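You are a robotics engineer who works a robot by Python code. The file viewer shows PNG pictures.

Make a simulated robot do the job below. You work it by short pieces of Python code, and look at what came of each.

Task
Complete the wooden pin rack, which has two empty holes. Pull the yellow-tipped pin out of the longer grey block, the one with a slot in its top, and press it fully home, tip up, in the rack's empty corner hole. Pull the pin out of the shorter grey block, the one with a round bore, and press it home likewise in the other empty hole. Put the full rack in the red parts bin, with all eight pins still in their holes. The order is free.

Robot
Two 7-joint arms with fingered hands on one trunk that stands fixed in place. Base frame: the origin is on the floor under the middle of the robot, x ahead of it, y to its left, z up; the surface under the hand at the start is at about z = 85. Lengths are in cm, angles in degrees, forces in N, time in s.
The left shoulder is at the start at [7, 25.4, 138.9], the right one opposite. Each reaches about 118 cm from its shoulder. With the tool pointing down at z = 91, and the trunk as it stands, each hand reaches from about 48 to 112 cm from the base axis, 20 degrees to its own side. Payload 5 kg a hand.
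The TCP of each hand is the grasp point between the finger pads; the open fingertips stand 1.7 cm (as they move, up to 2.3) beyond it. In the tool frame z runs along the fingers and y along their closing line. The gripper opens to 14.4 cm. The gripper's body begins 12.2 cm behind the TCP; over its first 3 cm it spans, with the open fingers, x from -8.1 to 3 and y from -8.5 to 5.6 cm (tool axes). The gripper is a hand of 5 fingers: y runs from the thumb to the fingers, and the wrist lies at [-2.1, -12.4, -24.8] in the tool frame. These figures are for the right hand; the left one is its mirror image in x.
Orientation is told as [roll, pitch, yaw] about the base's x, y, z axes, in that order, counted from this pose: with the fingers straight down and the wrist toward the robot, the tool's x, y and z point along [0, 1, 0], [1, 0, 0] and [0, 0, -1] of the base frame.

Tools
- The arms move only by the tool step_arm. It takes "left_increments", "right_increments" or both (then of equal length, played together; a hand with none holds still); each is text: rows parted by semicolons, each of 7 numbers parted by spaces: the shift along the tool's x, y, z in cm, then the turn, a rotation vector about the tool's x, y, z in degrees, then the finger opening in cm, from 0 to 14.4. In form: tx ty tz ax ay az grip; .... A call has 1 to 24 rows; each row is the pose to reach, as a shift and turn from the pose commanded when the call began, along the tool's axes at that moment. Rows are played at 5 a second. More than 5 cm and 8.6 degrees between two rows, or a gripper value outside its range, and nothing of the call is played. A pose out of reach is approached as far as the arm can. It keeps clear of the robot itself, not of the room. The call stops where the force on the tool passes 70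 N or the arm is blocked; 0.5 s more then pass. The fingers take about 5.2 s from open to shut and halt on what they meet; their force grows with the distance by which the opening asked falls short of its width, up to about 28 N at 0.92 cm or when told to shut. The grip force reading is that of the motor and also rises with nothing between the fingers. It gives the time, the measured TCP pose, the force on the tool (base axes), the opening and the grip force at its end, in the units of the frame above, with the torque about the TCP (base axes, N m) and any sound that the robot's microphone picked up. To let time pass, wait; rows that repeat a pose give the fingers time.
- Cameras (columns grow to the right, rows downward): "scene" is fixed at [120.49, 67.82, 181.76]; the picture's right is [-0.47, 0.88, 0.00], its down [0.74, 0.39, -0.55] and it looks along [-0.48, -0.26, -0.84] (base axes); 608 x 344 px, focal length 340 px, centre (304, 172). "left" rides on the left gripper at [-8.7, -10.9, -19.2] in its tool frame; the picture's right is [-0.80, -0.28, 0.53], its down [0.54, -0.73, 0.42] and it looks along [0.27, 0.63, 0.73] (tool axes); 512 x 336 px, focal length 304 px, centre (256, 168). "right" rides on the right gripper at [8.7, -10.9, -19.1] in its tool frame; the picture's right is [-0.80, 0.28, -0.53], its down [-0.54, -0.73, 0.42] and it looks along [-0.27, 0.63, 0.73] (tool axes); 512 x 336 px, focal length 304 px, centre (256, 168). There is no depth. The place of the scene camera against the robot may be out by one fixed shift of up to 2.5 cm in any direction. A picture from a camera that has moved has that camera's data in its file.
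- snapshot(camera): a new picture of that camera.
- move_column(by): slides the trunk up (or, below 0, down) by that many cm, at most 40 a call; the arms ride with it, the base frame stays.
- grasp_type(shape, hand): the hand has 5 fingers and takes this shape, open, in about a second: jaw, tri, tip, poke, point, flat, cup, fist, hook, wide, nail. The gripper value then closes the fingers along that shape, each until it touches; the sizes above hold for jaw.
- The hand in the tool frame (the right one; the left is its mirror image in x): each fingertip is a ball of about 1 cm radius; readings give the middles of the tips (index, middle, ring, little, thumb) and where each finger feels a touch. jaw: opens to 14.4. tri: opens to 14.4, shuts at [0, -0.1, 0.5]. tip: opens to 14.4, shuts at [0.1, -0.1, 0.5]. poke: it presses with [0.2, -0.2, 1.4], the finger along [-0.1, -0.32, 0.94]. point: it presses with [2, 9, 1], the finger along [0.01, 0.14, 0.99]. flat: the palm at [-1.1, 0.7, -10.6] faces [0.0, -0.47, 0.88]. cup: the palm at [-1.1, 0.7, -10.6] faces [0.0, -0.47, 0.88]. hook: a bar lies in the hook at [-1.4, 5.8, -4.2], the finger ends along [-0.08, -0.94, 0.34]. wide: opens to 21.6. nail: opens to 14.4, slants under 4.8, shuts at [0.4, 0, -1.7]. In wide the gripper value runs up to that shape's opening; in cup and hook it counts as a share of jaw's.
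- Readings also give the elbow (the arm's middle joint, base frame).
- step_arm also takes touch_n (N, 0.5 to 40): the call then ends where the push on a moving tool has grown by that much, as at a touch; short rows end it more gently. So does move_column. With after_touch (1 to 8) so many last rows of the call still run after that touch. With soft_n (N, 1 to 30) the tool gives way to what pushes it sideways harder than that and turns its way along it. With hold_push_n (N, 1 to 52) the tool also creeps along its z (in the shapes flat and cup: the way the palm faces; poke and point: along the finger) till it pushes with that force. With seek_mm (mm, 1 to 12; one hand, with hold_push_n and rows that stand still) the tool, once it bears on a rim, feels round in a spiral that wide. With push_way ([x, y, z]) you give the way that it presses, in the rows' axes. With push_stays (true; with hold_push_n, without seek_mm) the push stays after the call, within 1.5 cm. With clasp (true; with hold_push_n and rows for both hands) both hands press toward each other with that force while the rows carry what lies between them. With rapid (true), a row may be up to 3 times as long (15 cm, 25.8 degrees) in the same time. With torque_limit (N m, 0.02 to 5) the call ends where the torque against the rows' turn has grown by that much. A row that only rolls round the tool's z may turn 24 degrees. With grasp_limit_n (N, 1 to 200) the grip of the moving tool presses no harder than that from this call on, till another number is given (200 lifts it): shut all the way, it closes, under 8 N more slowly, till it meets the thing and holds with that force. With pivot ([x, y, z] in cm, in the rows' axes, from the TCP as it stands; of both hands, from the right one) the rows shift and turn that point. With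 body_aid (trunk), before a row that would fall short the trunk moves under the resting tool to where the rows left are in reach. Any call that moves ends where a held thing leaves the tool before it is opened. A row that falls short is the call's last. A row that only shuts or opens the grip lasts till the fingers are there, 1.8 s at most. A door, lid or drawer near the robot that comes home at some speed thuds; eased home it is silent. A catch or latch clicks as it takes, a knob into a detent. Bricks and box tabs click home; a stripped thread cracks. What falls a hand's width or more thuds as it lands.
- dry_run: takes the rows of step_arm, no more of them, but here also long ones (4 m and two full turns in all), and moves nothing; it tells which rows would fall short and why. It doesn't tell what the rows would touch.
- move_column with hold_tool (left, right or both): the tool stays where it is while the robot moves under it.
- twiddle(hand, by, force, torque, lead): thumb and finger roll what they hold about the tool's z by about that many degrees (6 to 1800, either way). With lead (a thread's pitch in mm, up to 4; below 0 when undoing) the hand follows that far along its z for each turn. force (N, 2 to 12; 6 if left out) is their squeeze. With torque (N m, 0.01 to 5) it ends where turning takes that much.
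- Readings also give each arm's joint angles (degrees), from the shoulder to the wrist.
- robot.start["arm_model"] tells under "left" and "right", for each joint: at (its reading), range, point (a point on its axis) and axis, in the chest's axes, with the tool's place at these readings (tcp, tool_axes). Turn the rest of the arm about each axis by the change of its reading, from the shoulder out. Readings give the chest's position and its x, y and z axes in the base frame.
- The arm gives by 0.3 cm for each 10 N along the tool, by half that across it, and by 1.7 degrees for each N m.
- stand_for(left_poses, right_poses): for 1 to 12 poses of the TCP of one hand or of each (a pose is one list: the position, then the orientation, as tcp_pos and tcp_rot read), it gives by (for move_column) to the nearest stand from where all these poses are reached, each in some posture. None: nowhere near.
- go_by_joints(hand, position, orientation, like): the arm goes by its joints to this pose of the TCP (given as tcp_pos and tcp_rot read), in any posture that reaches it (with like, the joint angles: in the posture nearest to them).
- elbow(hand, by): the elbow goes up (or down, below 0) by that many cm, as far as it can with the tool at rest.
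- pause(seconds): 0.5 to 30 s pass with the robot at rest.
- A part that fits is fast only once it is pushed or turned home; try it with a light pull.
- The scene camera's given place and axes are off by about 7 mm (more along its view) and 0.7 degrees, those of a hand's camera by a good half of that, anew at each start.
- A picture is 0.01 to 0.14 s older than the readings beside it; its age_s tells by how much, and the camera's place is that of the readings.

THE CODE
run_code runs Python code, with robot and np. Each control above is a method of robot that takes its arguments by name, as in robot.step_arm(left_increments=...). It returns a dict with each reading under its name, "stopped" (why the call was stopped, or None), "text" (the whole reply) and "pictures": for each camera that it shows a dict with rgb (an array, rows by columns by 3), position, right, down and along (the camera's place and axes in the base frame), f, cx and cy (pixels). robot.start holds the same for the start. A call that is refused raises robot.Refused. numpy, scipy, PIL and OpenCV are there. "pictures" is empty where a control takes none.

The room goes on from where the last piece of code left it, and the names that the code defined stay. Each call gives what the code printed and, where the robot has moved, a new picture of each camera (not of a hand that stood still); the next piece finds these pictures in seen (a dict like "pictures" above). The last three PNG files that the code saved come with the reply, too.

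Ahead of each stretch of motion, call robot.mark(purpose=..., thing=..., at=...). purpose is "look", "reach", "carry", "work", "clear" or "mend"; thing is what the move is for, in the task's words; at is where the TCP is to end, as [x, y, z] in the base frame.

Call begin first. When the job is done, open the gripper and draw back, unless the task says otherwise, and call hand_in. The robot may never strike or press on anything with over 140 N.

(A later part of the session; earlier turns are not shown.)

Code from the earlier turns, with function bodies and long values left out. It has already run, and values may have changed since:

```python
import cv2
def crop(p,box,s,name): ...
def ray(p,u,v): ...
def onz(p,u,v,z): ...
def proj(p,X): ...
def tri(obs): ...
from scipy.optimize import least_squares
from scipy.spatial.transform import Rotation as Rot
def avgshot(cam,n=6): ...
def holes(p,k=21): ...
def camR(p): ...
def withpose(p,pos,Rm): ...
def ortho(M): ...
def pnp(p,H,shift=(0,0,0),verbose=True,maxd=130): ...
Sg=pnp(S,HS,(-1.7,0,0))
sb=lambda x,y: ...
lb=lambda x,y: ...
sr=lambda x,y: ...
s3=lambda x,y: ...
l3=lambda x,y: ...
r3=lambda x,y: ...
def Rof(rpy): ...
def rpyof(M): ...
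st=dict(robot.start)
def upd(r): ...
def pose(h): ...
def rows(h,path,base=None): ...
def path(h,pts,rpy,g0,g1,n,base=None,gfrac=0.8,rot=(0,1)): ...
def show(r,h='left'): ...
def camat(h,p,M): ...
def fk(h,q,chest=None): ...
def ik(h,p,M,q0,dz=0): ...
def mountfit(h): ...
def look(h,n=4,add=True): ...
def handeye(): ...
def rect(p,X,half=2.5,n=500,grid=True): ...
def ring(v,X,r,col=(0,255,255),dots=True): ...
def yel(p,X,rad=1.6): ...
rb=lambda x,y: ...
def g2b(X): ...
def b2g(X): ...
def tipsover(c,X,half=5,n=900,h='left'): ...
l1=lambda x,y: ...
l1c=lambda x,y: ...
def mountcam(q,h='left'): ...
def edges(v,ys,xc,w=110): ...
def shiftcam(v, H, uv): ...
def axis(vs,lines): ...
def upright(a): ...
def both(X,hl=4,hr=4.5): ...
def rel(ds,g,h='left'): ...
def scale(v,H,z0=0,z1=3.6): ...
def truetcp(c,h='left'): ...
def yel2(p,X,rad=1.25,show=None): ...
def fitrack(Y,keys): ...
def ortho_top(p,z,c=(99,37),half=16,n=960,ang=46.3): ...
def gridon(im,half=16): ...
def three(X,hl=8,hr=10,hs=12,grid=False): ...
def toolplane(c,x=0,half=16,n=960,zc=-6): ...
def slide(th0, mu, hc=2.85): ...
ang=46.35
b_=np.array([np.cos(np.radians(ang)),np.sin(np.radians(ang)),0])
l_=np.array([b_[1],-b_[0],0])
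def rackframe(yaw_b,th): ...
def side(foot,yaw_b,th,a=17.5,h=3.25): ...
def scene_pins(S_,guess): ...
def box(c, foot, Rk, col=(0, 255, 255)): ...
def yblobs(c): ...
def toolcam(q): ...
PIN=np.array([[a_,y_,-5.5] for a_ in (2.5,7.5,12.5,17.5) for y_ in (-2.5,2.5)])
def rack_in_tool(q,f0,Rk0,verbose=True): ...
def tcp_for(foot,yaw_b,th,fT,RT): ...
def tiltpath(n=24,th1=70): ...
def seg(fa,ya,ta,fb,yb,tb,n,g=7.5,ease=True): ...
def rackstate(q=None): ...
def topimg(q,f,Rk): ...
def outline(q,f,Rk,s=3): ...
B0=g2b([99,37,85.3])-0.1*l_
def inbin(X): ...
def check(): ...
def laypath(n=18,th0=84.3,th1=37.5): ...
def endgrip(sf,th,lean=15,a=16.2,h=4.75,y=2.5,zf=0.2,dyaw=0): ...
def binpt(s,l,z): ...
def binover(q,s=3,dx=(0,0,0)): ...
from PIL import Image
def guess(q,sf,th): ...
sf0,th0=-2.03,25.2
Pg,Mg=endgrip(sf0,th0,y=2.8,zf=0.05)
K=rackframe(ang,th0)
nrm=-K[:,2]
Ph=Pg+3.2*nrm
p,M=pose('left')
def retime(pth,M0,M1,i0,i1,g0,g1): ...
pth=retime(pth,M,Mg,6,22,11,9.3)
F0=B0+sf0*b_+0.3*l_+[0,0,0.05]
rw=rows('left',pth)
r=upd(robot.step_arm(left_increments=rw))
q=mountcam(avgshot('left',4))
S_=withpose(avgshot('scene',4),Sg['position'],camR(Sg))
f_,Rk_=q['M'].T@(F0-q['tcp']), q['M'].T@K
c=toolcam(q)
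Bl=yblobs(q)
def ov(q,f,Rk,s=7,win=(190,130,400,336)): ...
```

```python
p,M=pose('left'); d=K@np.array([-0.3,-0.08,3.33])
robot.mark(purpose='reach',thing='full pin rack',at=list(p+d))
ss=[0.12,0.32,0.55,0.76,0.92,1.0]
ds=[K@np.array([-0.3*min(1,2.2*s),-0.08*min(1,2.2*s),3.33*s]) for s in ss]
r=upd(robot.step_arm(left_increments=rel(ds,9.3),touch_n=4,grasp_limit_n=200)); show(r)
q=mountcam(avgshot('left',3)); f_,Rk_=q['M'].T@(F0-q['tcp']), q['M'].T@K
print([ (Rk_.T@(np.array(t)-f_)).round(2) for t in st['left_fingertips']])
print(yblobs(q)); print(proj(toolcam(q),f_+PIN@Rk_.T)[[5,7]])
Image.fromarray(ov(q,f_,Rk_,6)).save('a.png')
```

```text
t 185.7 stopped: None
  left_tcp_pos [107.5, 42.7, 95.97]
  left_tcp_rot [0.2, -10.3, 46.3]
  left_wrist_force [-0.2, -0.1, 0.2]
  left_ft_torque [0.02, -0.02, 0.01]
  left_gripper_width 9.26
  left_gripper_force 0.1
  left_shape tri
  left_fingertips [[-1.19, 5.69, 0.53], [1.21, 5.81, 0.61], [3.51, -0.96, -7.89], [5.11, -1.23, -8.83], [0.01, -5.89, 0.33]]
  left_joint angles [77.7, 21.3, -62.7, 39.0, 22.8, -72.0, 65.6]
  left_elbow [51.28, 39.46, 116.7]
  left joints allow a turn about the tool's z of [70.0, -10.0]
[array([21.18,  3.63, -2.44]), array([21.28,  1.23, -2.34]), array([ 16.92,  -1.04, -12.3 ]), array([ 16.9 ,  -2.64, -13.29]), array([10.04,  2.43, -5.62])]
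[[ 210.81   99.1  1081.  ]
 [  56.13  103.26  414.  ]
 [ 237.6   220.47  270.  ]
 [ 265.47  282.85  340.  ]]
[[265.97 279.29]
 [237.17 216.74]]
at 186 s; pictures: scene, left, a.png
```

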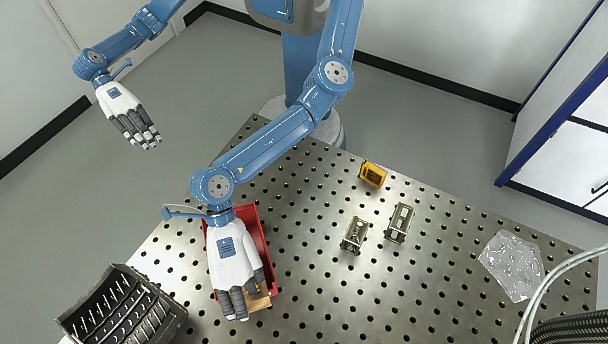

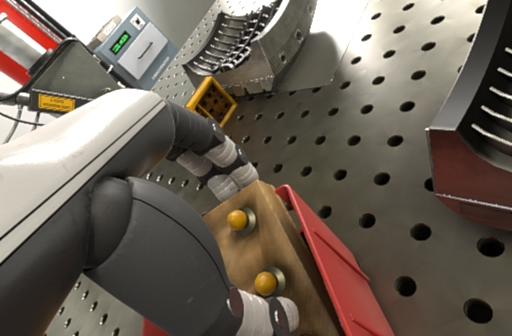

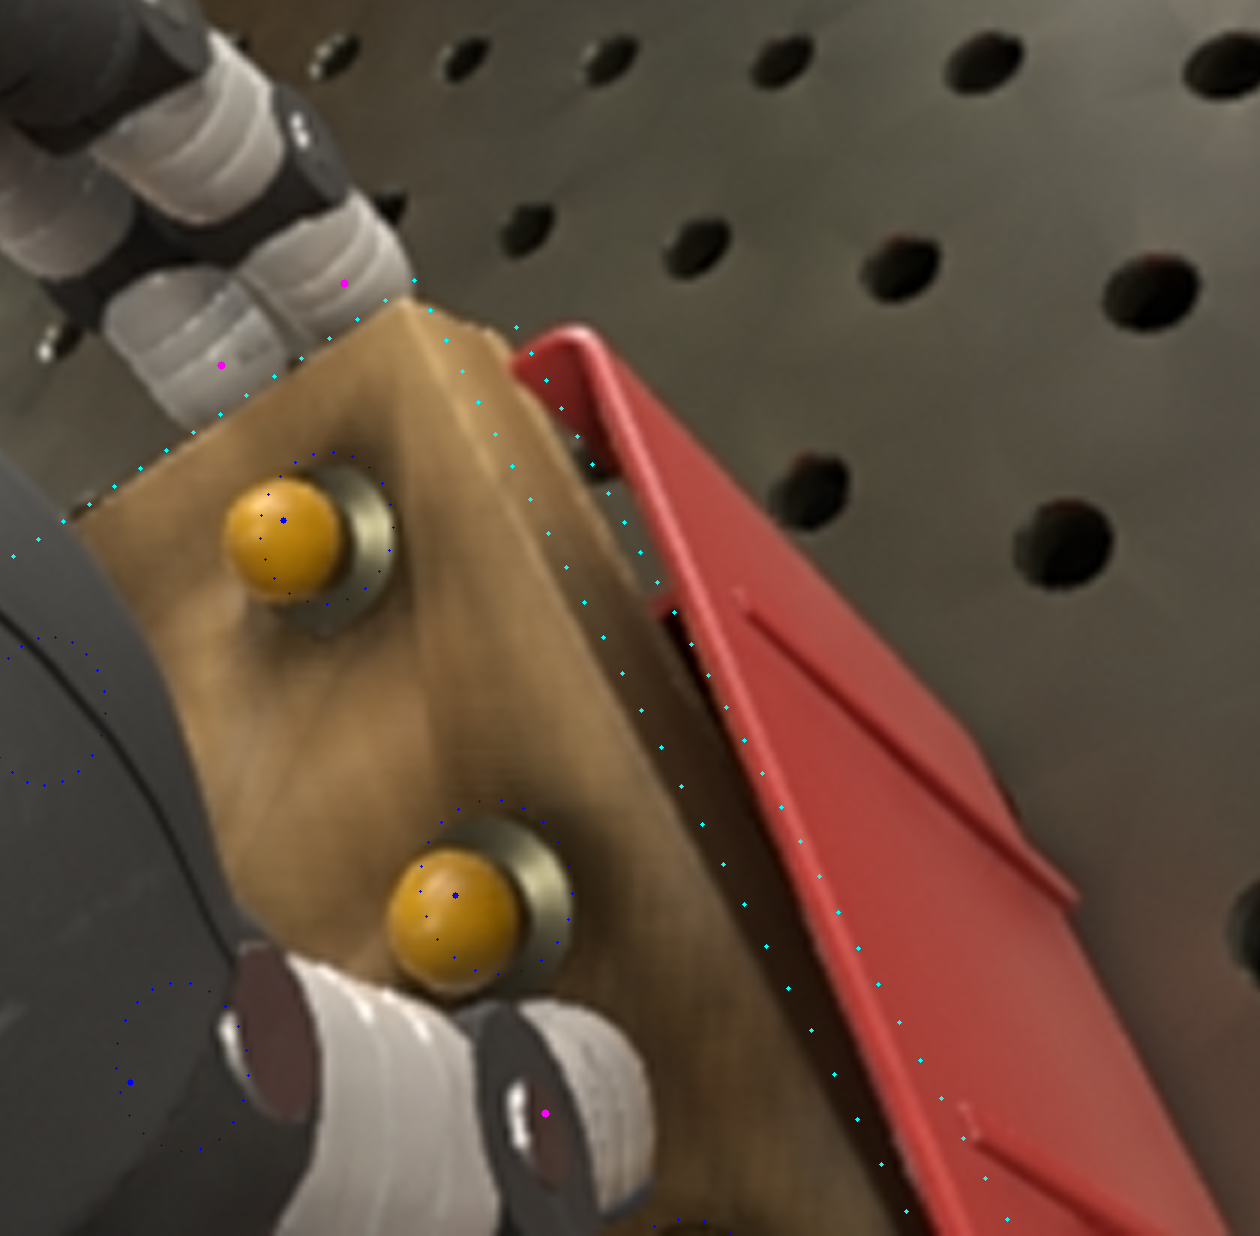

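```python
r=upd(robot.step_arm(left_increments=rel([[0,0,0]]*2,[7.8,6.5]),grasp_limit_n=200)); show(r)
q=mountcam(avgshot('left',3)); f_,Rk_=q['M'].T@(F0-q['tcp']), q['M'].T@K
print([ (Rk_.T@(np.array(t)-f_)).round(2) for t in st['left_fingertips']])
print('touch',[ (Rk_.T@(np.array(t)-f_)).round(2) for t in r.get('left_touch',[]) if t is not None])
print(yblobs(q)); print(proj(toolcam(q),f_+PIN@Rk_.T)[[5,7]])
Image.fromarray(ov(q,f_,Rk_,6)).save('a.png')
```

```text
t 191.6 stopped: None
  left_tcp_pos [107.55, 42.87, 96.22]
  left_tcp_rot [0.2, -10.1, 46.6]
  left_wrist_force [0.7, 0.1, 2.9]
  left_mean force [0.48, 0.29, 2.6]
  left_ft_torque [-0.12, 0.1, 0.01]
  left_gripper_width 7.3
  left_gripper_force 25.3
  left_shape tri
  left_fingertips [[-1.15, 4.91, 0.57], [1.15, 4.9, 0.47], [3.58, -0.62, -9.28], [5.36, -0.79, -10.03], [0.04, -4.83, 0.36]]
  left_touch [[-1.25, 4.22, 0.8], [1.22, 4.23, 0.73], None, None, [-0.01, -4.18, 0.66]]
  left_joint angles [77.8, 21.2, -62.6, 38.7, 22.9, -72.0, 65.4]
  left_elbow [51.06, 39.64, 117.08]
  left joints allow a turn about the tool's z of [70.0, -10.0]
[array([20.66,  3.51, -2.75]), array([20.68,  1.21, -2.85]), array([ 17.88,  -1.19, -13.71]), array([ 17.92,  -2.97, -14.48]), array([11.31,  2.32, -5.49])]
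touch [array([19.93,  3.61, -2.7 ]), array([19.96,  1.14, -2.78]), array([11.86,  2.37, -5.03])]
[[ 212.35  101.95 1267.  ]
 [  56.82  103.33  416.  ]
 [ 228.5   111.5    33.  ]
 [ 240.77  223.95  260.  ]
 [ 264.09  277.17  278.  ]]
[[269.5  281.96]
 [240.31 219.22]]
at 193 s; pictures: scene, left, a.png
```

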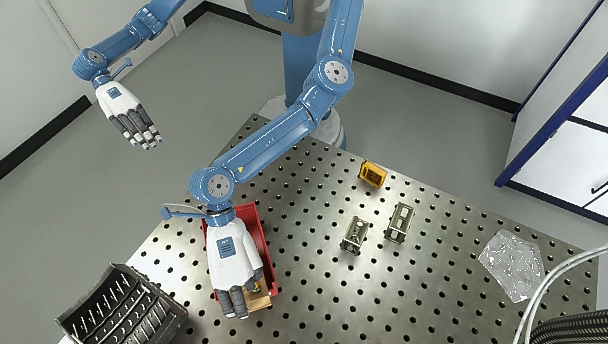

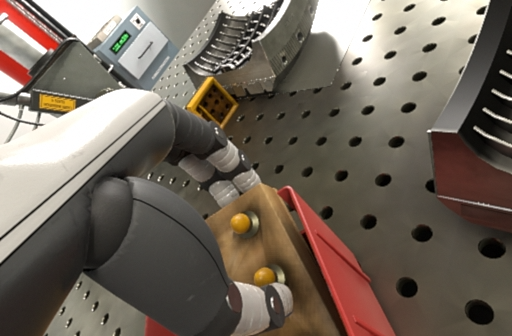

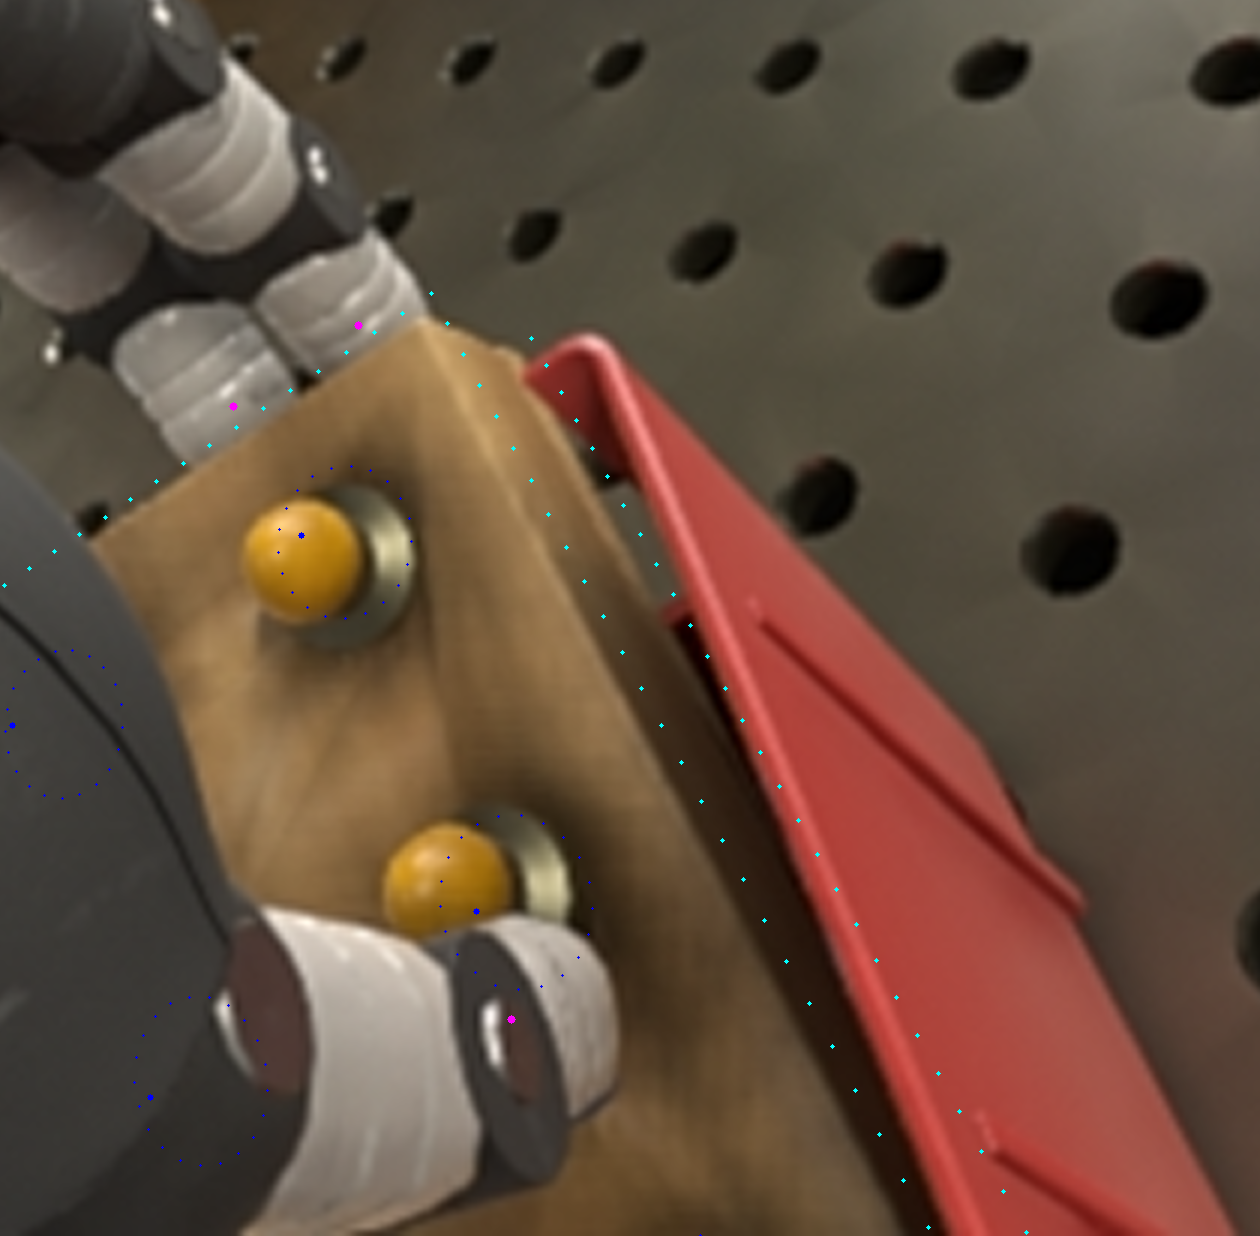

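```python
qE=q; c=toolcam(q)
def resE(x):
    f=f_+Rk_@[x[0],x[1],0]
    return np.r_[proj(c,f+Rk_@[17.45,2.5,-5.5])-[240.77,223.95],proj(c,f+Rk_@[20,4.92,-3.72])-np.array([190+426/6,130+317/6])]
sol=least_squares(resE,[0,0]); print(sol.x,sol.fun)
fE,RE=f_+Rk_@[sol.x[0],sol.x[1],0],Rk_.copy()
p,M=pose('left'); Fn=p+M@fE; print('foot now',inbin(Fn))
def eg(sf,th,l=None):
    s0,l0,z0=inbin(Fn); return tcp_for(binpt(sf,l0 if l is None else l,z0),ang,th,fE,RE)
seq=[(-3,24.8),(-4.5,22.8),(-6.5,20.5),(-9,19.5),(-10.3,17),(-10.5,14),(-10.5,11),(-10.5,8),(-10.6,5),(-10.7,2),(-10.7,0)]
for sf,th in seq:
    P_,M_=eg(sf,th); Kk=rackframe(ang,th); ft=binpt(sf,0.2,0.1)
    print(sf,th,'tcp',inbin(P_).round(1),'rpy',np.round(rpyof(M_),1),'end bottom',inbin(ft+20*Kk[:,0])[[0,2]].round(2),'foot top',inbin(ft-3.75*Kk[:,2])[0].round(2),'finger',inbin(P_+M_@[0,4.9,0.5])[[0,2]].round(2))
print(robot.dry_run(left_increments=rows('left',[(*eg(*e),6.5) for e in seq]))['text'])
print([j['range'] for j in robot.start['arm_model']['left']['joints']] if 'joints' in robot.start['arm_model']['left'] else robot.start['arm_model']['left'])
```

```text
[-0.27 -0.14] [-0.18 -0.19  0.2   0.21]
foot now [-2.29  0.22 -0.05]
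-3 24.8 tcp [ 9.9  2.7 11. ] rpy [ 0.2 -9.7 46.3] end bottom [15.16  8.49] foot top -4.57 finger [14.82 11.29]
-4.5 22.8 tcp [ 8.8  2.7 10.5] rpy [ 0.2 -7.7 46.3] end bottom [13.94  7.85] foot top -5.95 finger [13.7  10.66]
-6.5 20.5 tcp [ 7.2  2.7 10. ] rpy [ 0.2 -5.4 46.3] end bottom [12.23  7.1 ] foot top -7.81 finger [12.12  9.92]
-9 19.5 tcp [4.9 2.7 9.7] rpy [ 0.2 -4.4 46.3] end bottom [9.85 6.78] foot top -10.25 finger [9.79 9.59]
-10.3 17 tcp [4.  2.7 9.1] rpy [ 0.2 -1.9 46.3] end bottom [8.83 5.95] foot top -11.4 finger [8.89 8.76]
-10.5 14 tcp [4.2 2.7 8.3] rpy [ 0.2  1.1 46.3] end bottom [8.91 4.94] foot top -11.41 finger [9.13 7.75]
-10.5 11 tcp [4.7 2.7 7.6] rpy [ 0.2  4.1 46.3] end bottom [9.13 3.92] foot top -11.22 finger [9.51 6.71]
-10.5 8 tcp [5.  2.7 6.8] rpy [ 0.2  7.1 46.3] end bottom [9.31 2.88] foot top -11.02 finger [9.84 5.65]
-10.6 5 tcp [5.3 2.7 5.9] rpy [ 0.2 10.1 46.3] end bottom [9.32 1.84] foot top -10.93 finger [10.01  4.58]
-10.7 2 tcp [5.5 2.7 5.1] rpy [ 0.2 13.1 46.3] end bottom [9.29 0.8 ] foot top -10.83 finger [10.12  3.5 ]
-10.7 0 tcp [5.6 2.7 4.5] rpy [ 0.2 15.1 46.3] end bottom [9.3 0.1] foot top -10.7 finger [10.23  2.77]
left hand would fall short: row 10, 11 (row 10: the arm is stretched; short by 0.9 cm and 3.0 degrees; no clear posture reaches the last pose from here; it does with the tool turned by [22.0, -21.0, 0.0] degrees about the base axes; with body_aid the robot looks for a place from which the rows are in reach)
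left fingertips at the last pose, as now bent (base frame): [[108.3, 41.7, 87.8], [106.6, 43.4, 87.9], [103.0, 43.0, 98.8], [101.7, 44.2, 99.5], [101.0, 35.8, 90.5]]
{'at': [-1.35, 65.16, 34.38, 121.1, 69.94, -94.17, 15.36], 'range': [[-66.0, 170.0], [-23.0, 147.0], [-147.0, 147.0], [2.0, 144.0], [-164.0, 164.0], [-115.0, 115.0], [-172.0, 172.0]], 'point': [[6.3, 16.7, 0.13], [6.3, 24.9, 0.16], [6.19, 37.66, -5.69], [8.87, 68.27, -17.6], [20.3, 67.73, -9.08], [41.41, 59.86, 9.77], [44.76, 59.89, 5.4]], 'axis': [[0.0, -1.0, -0.0034], [0.9998, 0.0001, -0.0185], [0.0078, -0.9089, 0.417], [0.5508, -0.3442, -0.7604], [-0.7187, 0.2678, -0.6417], [-0.2098, -0.9634, -0.167], [-0.609, -0.0049, 0.7932]], 'slides': [False, False, False, False, False, False, False], 'tcp': [54.06, 57.88, -14.95], 'tool_axes': [[-0.0003, 1.0, 0.0059], [1.0, 0.0002, 0.009], [0.009, 0.0059, -0.9999]]}
at 195 s; pictures: scene
```

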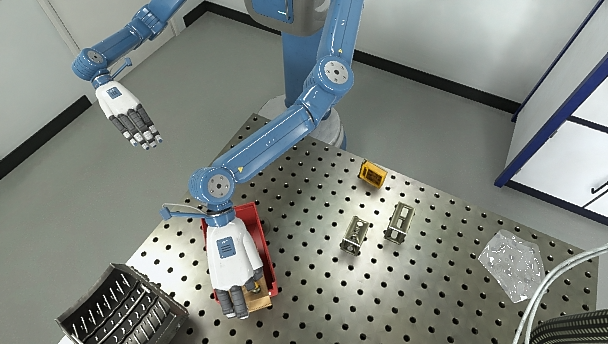

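```python
s0=inbin(Fn)[0]; n=12
seq=[]
for i in range(1,n+1):
    u=(1-np.cos(np.pi*i/n))/2; sf=s0+(-6.5-s0)*u
    onw=np.degrees(np.arctan2(6.25,11.35-sf))+25.2-np.degrees(np.arctan2(6.25,11.35-s0))
    seq.append((sf,onw+2.0*min(1,i/8)))
seq+= [seq[-1]]
robot.mark(purpose='carry',thing='full pin rack',at=list(eg(-10.5,7)[0]))
r=upd(robot.step_arm(left_increments=rows('left',[(*eg(*e),6.2) for e in seq]))); show(r); cur=seq[-1]; print(cur)
def look2():
    q=mountcam(avgshot('left',2)); print('tcp',inbin(q['tcp']),'foot',inbin(q['tcp']+q['M']@fE))
    print('tips',[ (RE.T@(np.array(st['left_fingertips'][i])-fE)).round(2) for i in (0,1,4)])
    print('touch',[ (RE.T@(np.array(t)-fE)).round(2) for t in r.get('left_touch',[]) if t is not None])
    Bl=yblobs(q); print(Bl[Bl[:,1]>180])
    Image.fromarray(ov(q,fE,RE,6)).save('a.png'); Image.fromarray(binover(q)).save('c.png')
    S_=withpose(avgshot('scene',2),Sg['position'],camR(Sg))
    Image.fromarray(box(rect(S_,b2g(B0+5*b_)+[0,0,8],16,1000),b2g(q['tcp']+q['M']@fE),q['M']@RE)['rgb']).save('b.png')
    return q,S_
q,S_=look2()
```

```text
t 199.2 stopped: None
  left_tcp_pos [105.04, 40.16, 95.31]
  left_tcp_rot [0.1, -7.2, 45.9]
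  left_wrist_force [0.7, 0.2, -4.5]
  left_ft_torque [0.02, 0.01, 0.04]
  left_gripper_width 7.11
  left_gripper_force 27.3
  left_shape tri
  left_fingertips [[-1.21, 4.76, 0.53], [1.26, 4.82, 0.59], [3.53, -0.63, -9.28], [5.44, -0.76, -10.02], [0.04, -4.83, 0.36]]
  left_touch [[-1.21, 4.11, 0.78], [1.14, 4.11, 0.86], None, None, [0.08, -4.13, 0.5]]
  left_joint angles [76.1, 23.7, -62.9, 46.9, 25.6, -77.2, 67.3]
  left_elbow [50.22, 41.15, 115.81]
  left joints allow a turn about the tool's z of [80.0, -20.0]
(np.float64(-6.5), np.float64(21.876677866309727))
tcp [ 6.86  2.72 10.12] foot [-6.49  0.09 -0.3 ]
tips [array([20.79,  3.71, -2.82]), array([20.83,  1.24, -2.76]), array([11.57,  2.46, -5.49])]
touch [array([20.1 ,  3.71, -2.75]), array([20.08,  1.36, -2.68]), array([12.21,  2.42, -5.17])]
[[242.84 223.66 261.  ]
 [264.44 276.24 286.  ]]
at 203 s; pictures: scene, left, a.png, c.png, b.png
```

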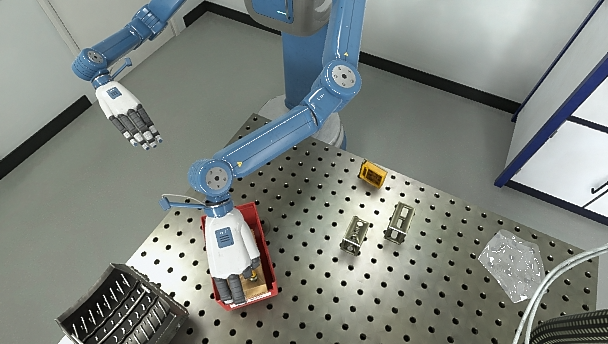

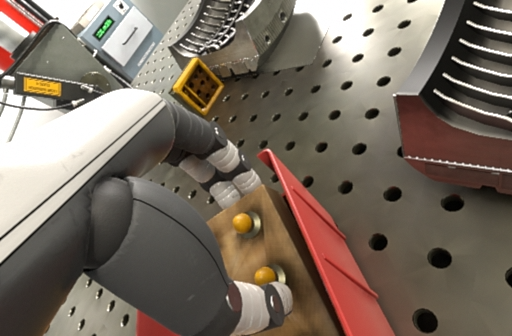

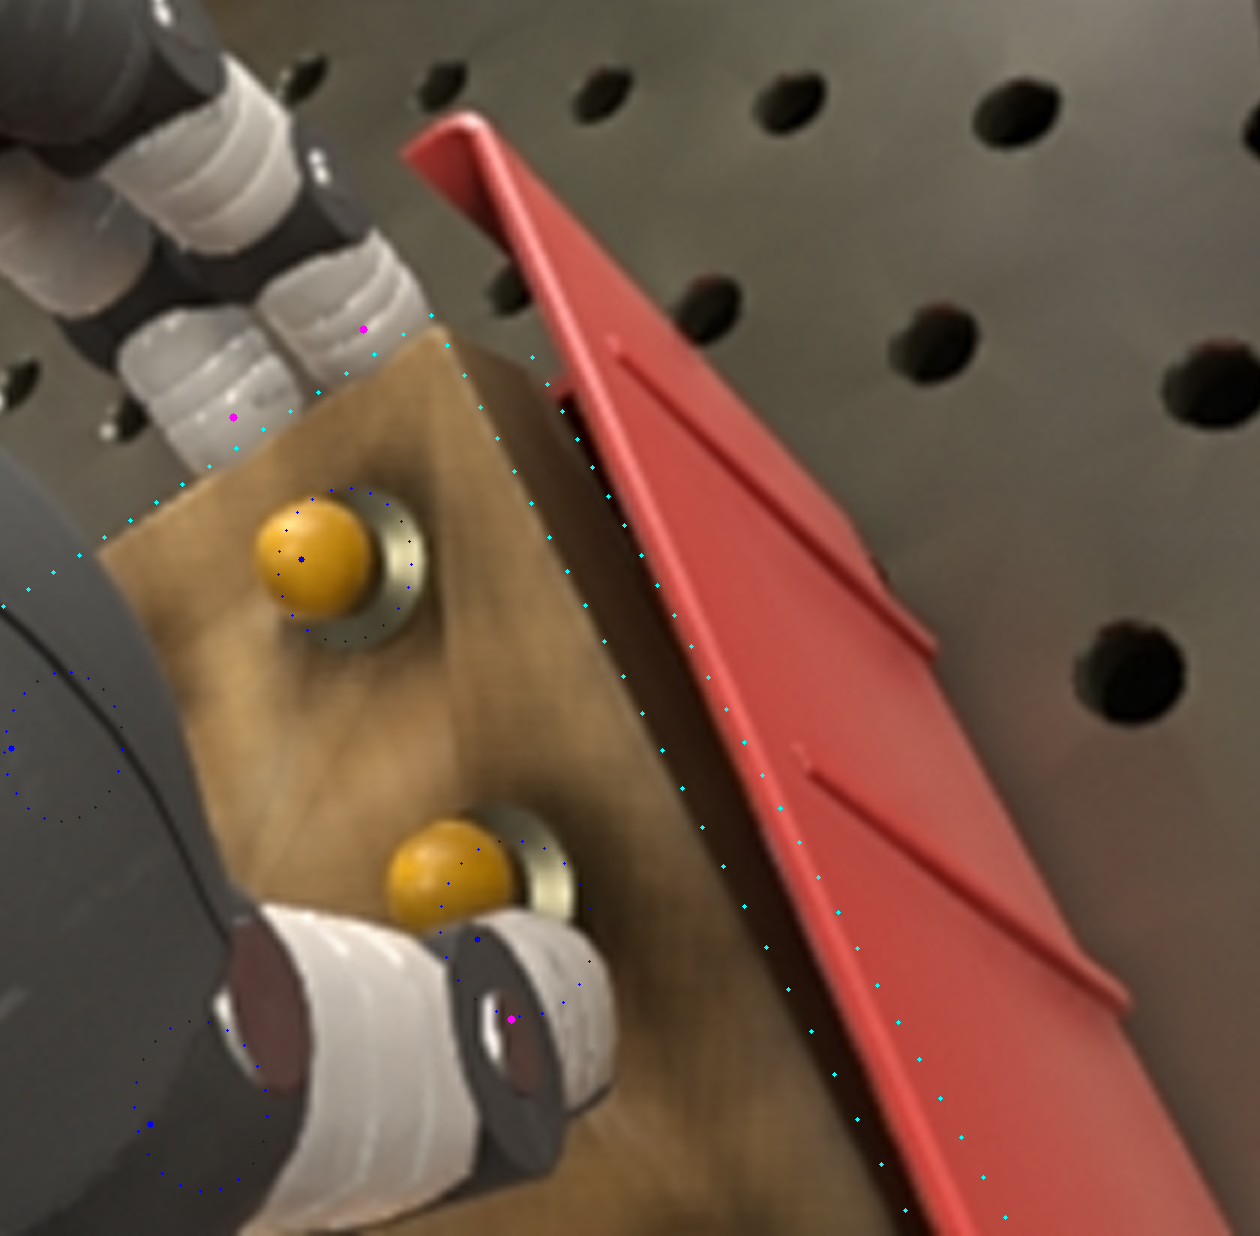

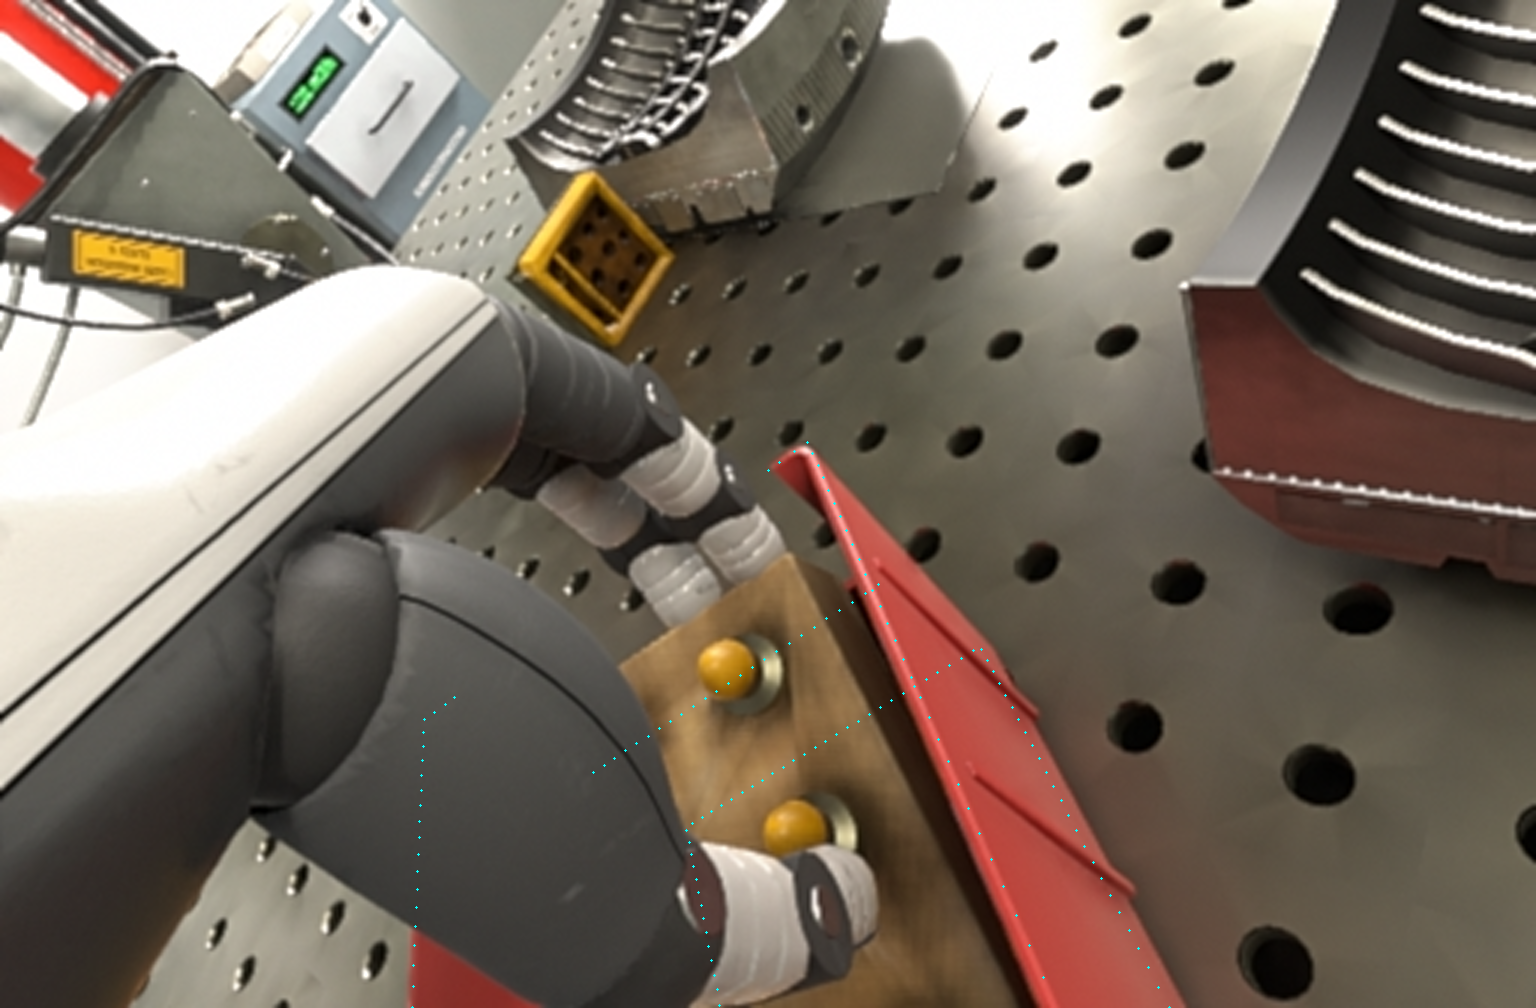

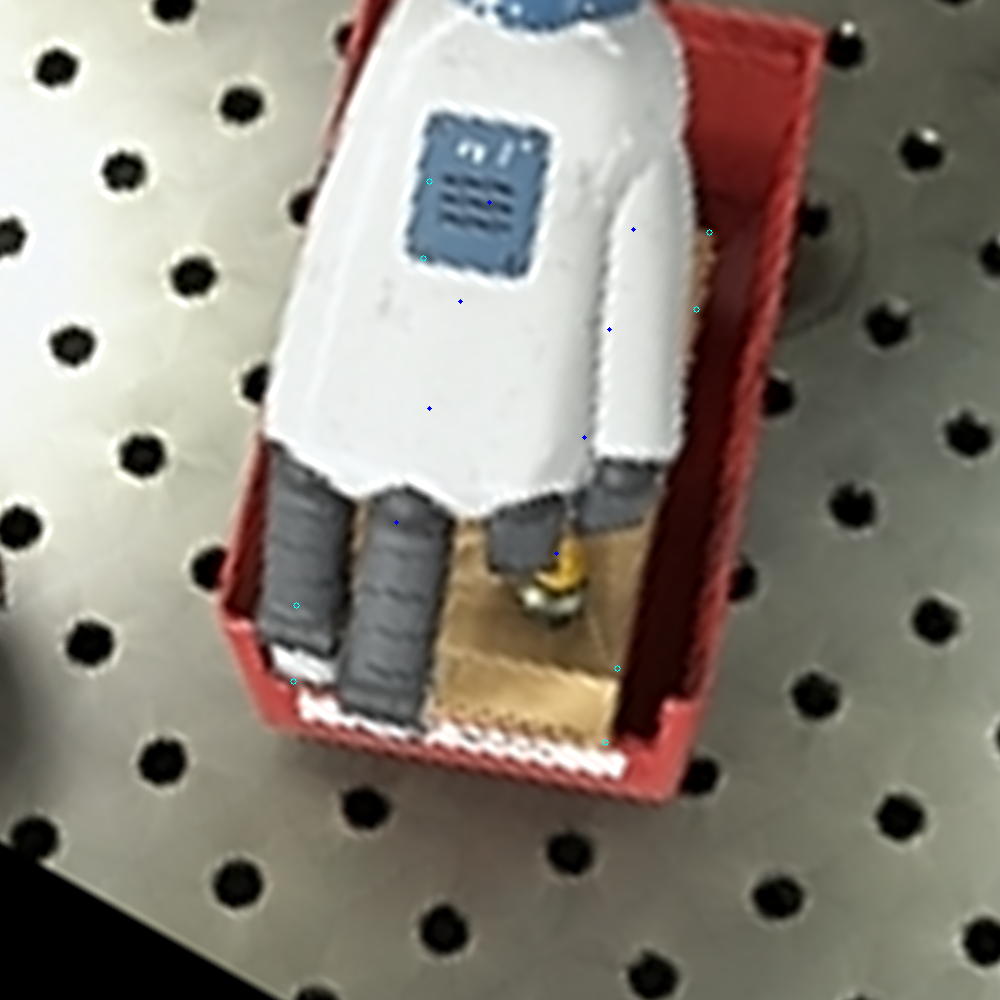

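```python
from scipy.interpolate import PchipInterpolator as PI
W_=np.array([cur,(-8.3,20.6),(-9.3,18.3),(-9.85,15),(-10.15,10.8)]); L_=np.r_[0,np.cumsum(np.hypot(np.diff(W_[:,0]),np.diff(W_[:,1])*0.29))]
n=14; seq=[tuple(PI(L_,W_)(L_[-1]*(1-np.cos(np.pi*i/n))/2)) for i in range(1,n+1)]
r=upd(robot.step_arm(left_increments=rows('left',[(*eg(*e),6.2) for e in seq],base=eg(*cur)))); show(r); cur=seq[-1]; print(cur)
q,S_=look2()
```

```text
t 207.5 stopped: None
  left_tcp_pos [103.83, 38.89, 92.46]
  left_tcp_rot [0.3, 3.4, 46.0]
  left_wrist_force [-1.3, -0.1, -4.0]
  left_ft_torque [0.34, -0.27, -0.07]
  left_gripper_width 7.05
  left_gripper_force 25.3
  left_shape tri
  left_fingertips [[-1.13, 4.71, 0.57], [1.28, 4.77, 0.57], [3.45, -0.65, -9.28], [5.41, -0.77, -10.03], [0.04, -4.83, 0.36]]
  left_touch [[-1.22, 4.09, 0.7], [1.33, 4.77, 0.58], None, None, [-0.01, -4.07, 0.41]]
  left_joint angles [76.7, 20.4, -59.0, 37.9, 32.4, -77.9, 60.4]
  left_elbow [50.85, 39.09, 116.35]
  left joints allow a turn about the tool's z of [70.0, -10.0]
(np.float64(-10.15), np.float64(10.8))
tcp [5.11 2.72 7.27] foot [-9.92  0.09 -0.55]
tips [array([20.73,  3.63, -2.8 ]), array([20.79,  1.22, -2.79]), array([11.57,  2.46, -5.49])]
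touch [array([20.1 ,  3.72, -2.83]), array([20.79,  1.17, -2.78]), array([12.29,  2.51, -5.24])]
[[243.47 224.23 286.  ]
 [264.73 276.5  265.  ]]
at 211 s; pictures: scene, left, a.png, c.png, b.png
```

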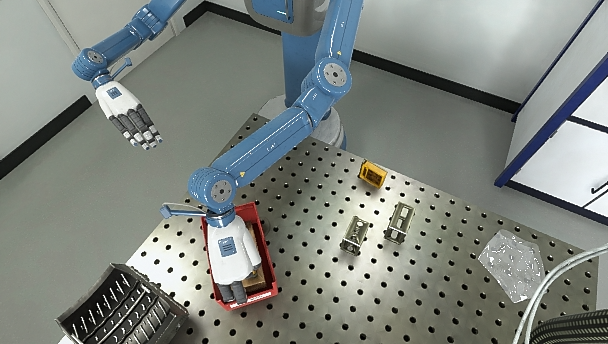

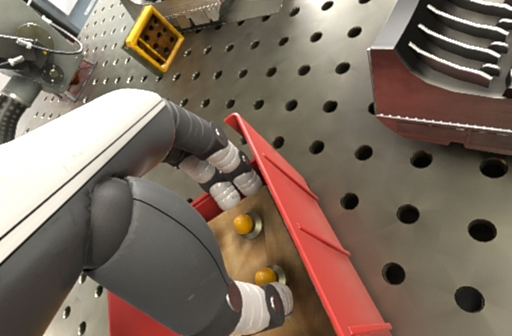

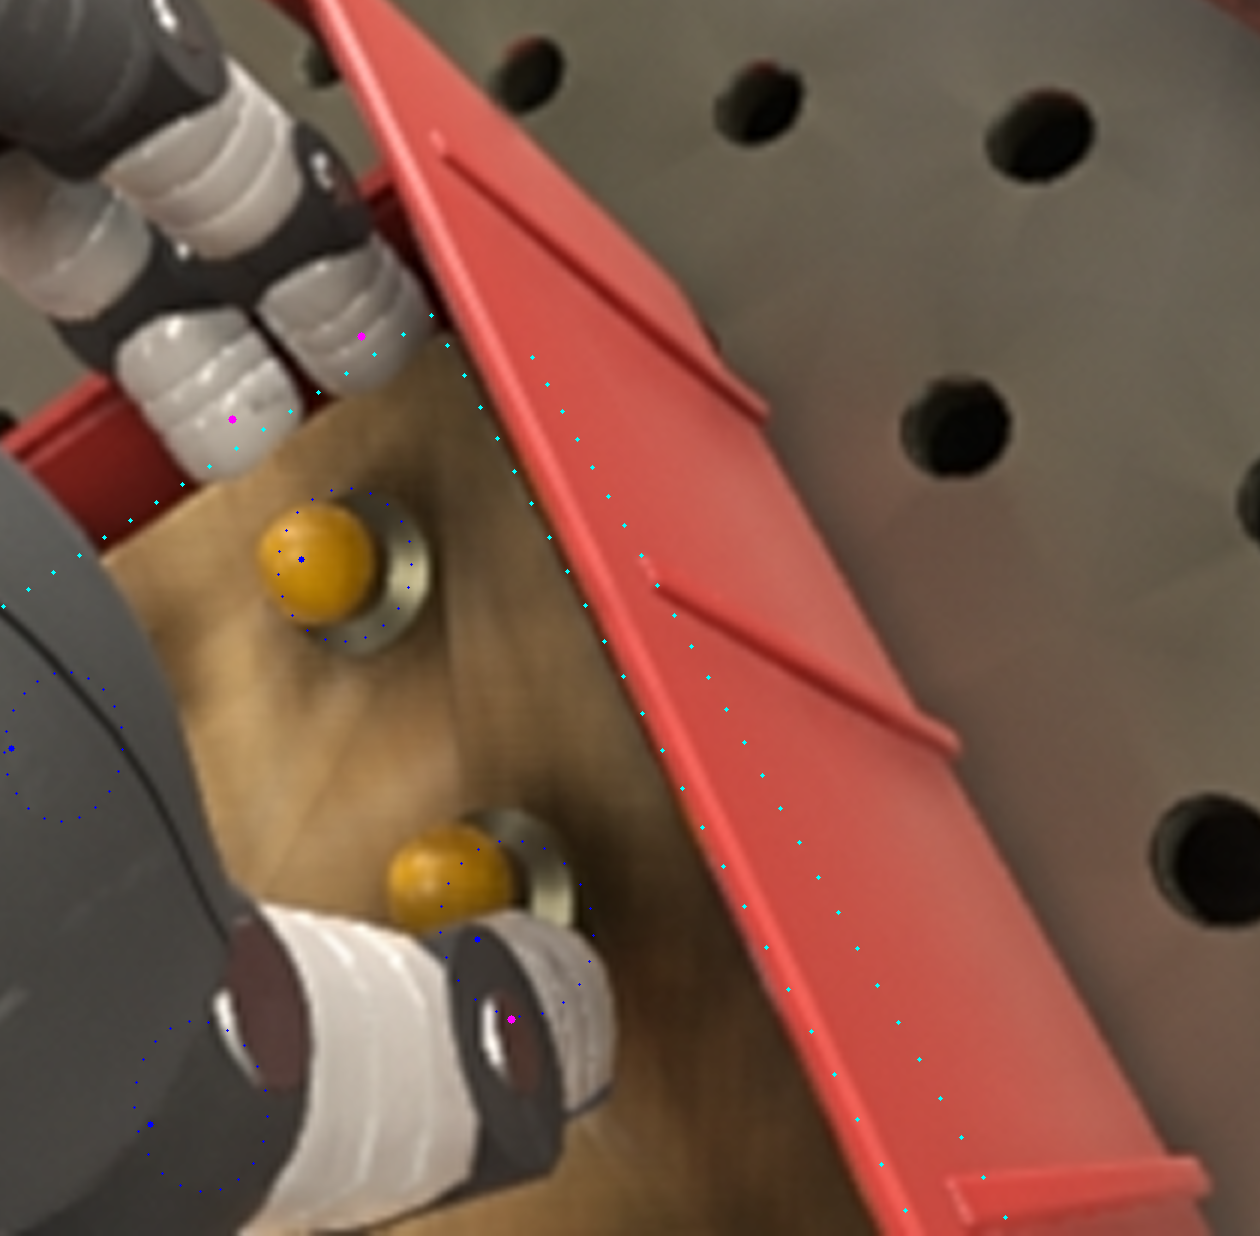

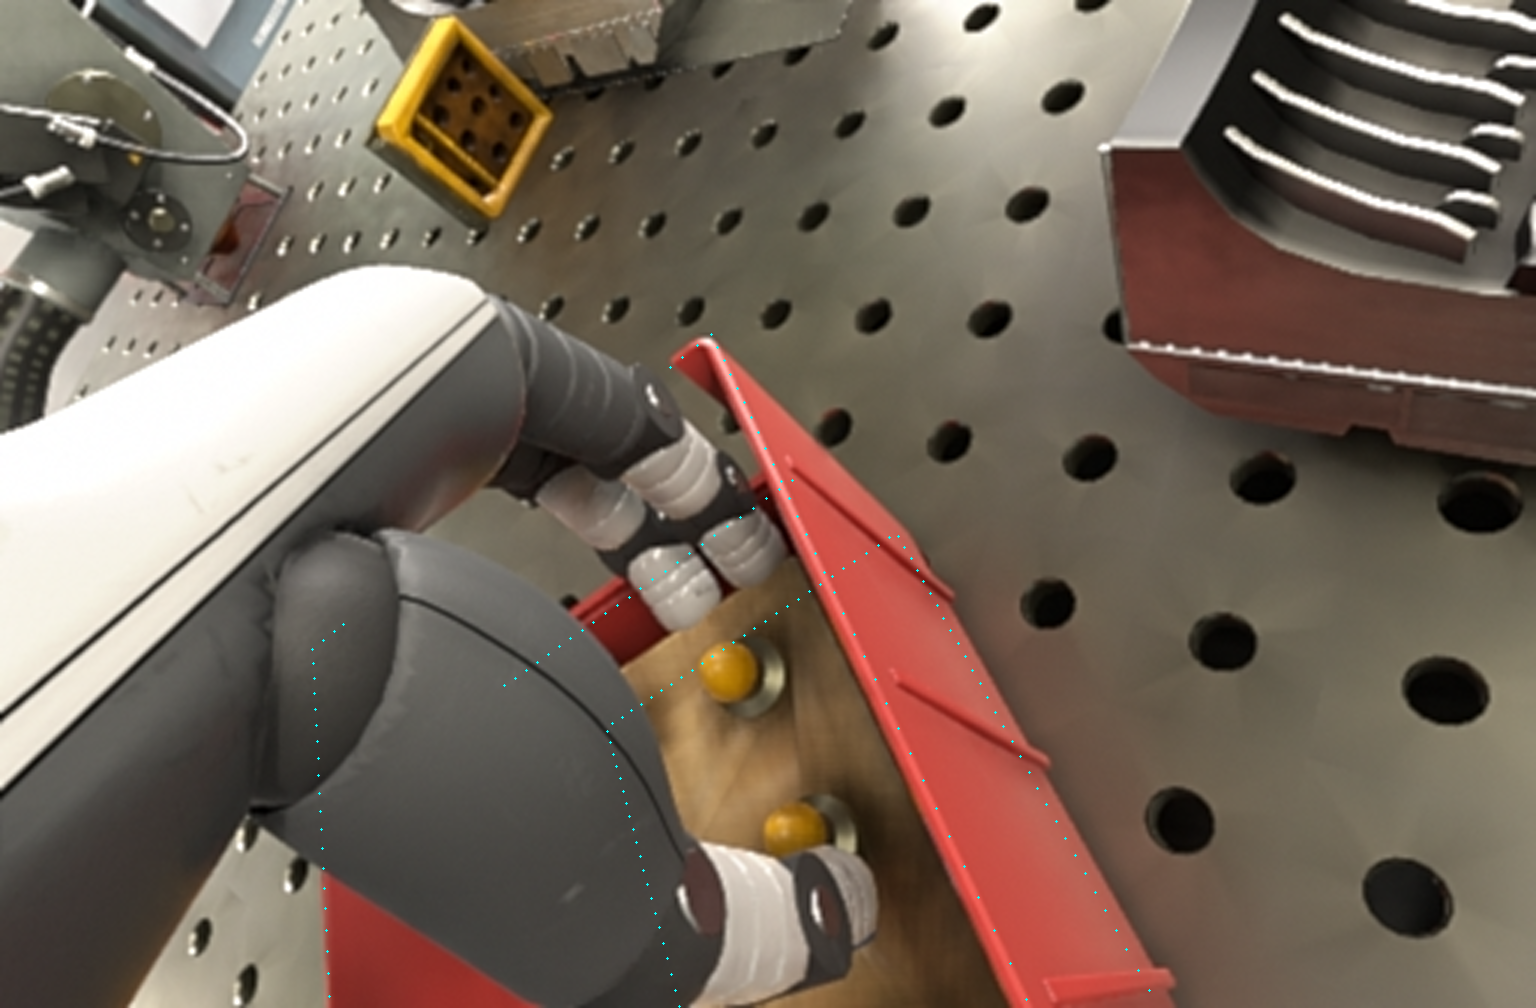

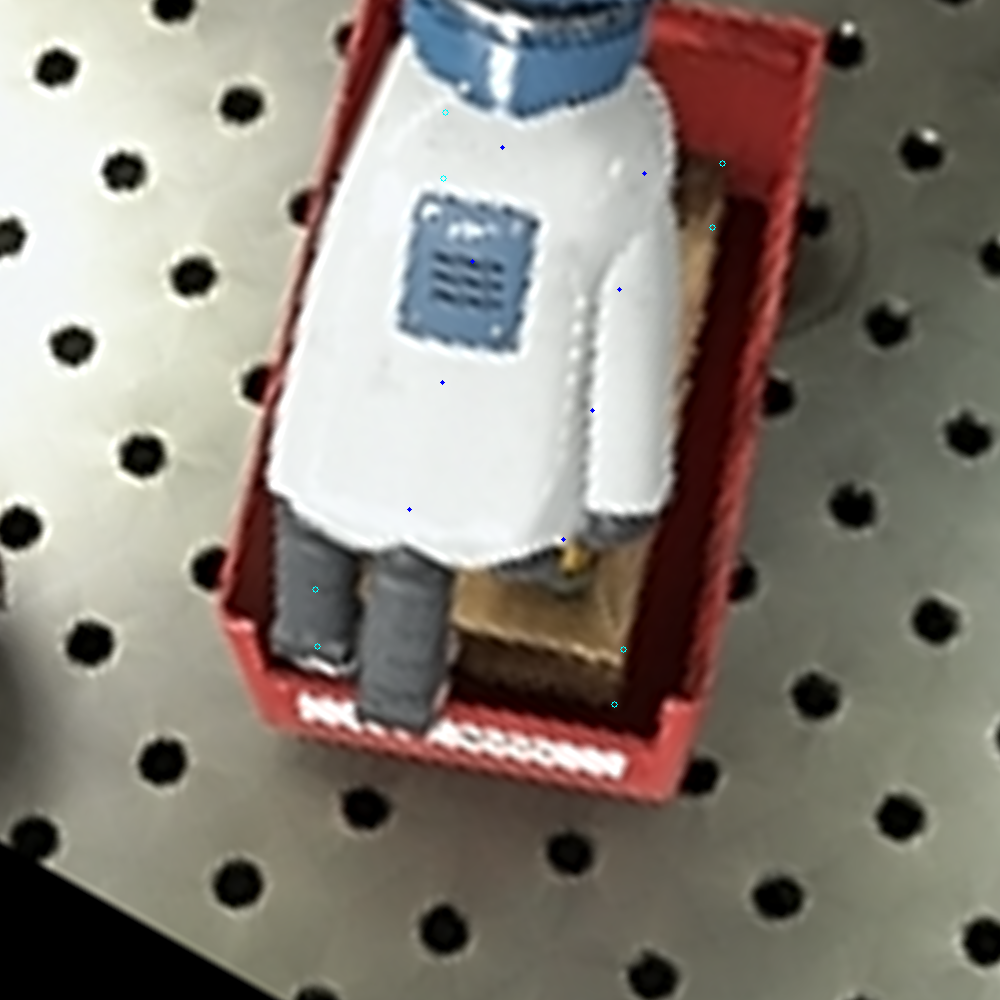

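```python
seq=[(-10.35,10.8),(-10.6,10.7),(-10.78,10.3),(-10.86,9.6),(-10.92,8.9),(-10.97,8.2),(-11.0,7.6),(-11.0,7.3)]
r=upd(robot.step_arm(left_increments=rows('left',[(*eg(*e),6.2) for e in seq],base=eg(*cur)),touch_n=5)); show(r)
q,S_=look2()
```

```text
t 214.8 stopped: stopped in row 6 (left hand): the force on the tool changed by as much as was asked; the commanded pose now lies on the row's line, as far along as the tool got
  left_tcp_pos [103.79, 38.47, 92.52]
  left_tcp_rot [0.2, 3.3, 45.7]
  left_wrist_force [1.8, -1.1, 2.0]
  left_ft_torque [0.0, 0.01, 0.07]
  left_gripper_width 4.94
  left_gripper_force 24.7
  left_shape tri
  left_fingertips [[-1.11, 3.03, 0.46], [1.32, 3.48, 0.43], [3.45, -0.65, -9.28], [5.41, -0.77, -10.03], [-0.38, -2.09, -0.01]]
  left_touch [[-0.56, 3.1, 1.45], [0.7, 3.08, 1.45], None, None, [0.46, -1.99, 1.29]]
  left_joint angles [76.4, 20.6, -58.7, 38.9, 32.2, -78.2, 60.6]
  left_elbow [50.99, 39.25, 115.96]
  left joints allow a turn about the tool's z of [70.0, -10.0]
  stopped in row 6 (left hand) the force on the tool changed by as much as was asked; the commanded pose now lies on the row's line, as far along as the tool got
tcp [4.78 2.98 7.33] foot [-10.31   0.26  -0.33]
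tips [array([19.14,  3.61, -3.34]), array([19.58,  1.18, -3.26]), array([14.32,  2.88, -5.13])]
touch [array([18.95,  3.06, -2.37]), array([18.93,  1.8 , -2.38]), array([14.07,  2.04, -3.85])]
[[283.41 309.24  34.  ]
 [303.09 330.79 102.  ]]
at 216 s; pictures: scene, left, a.png, c.png, b.png
```

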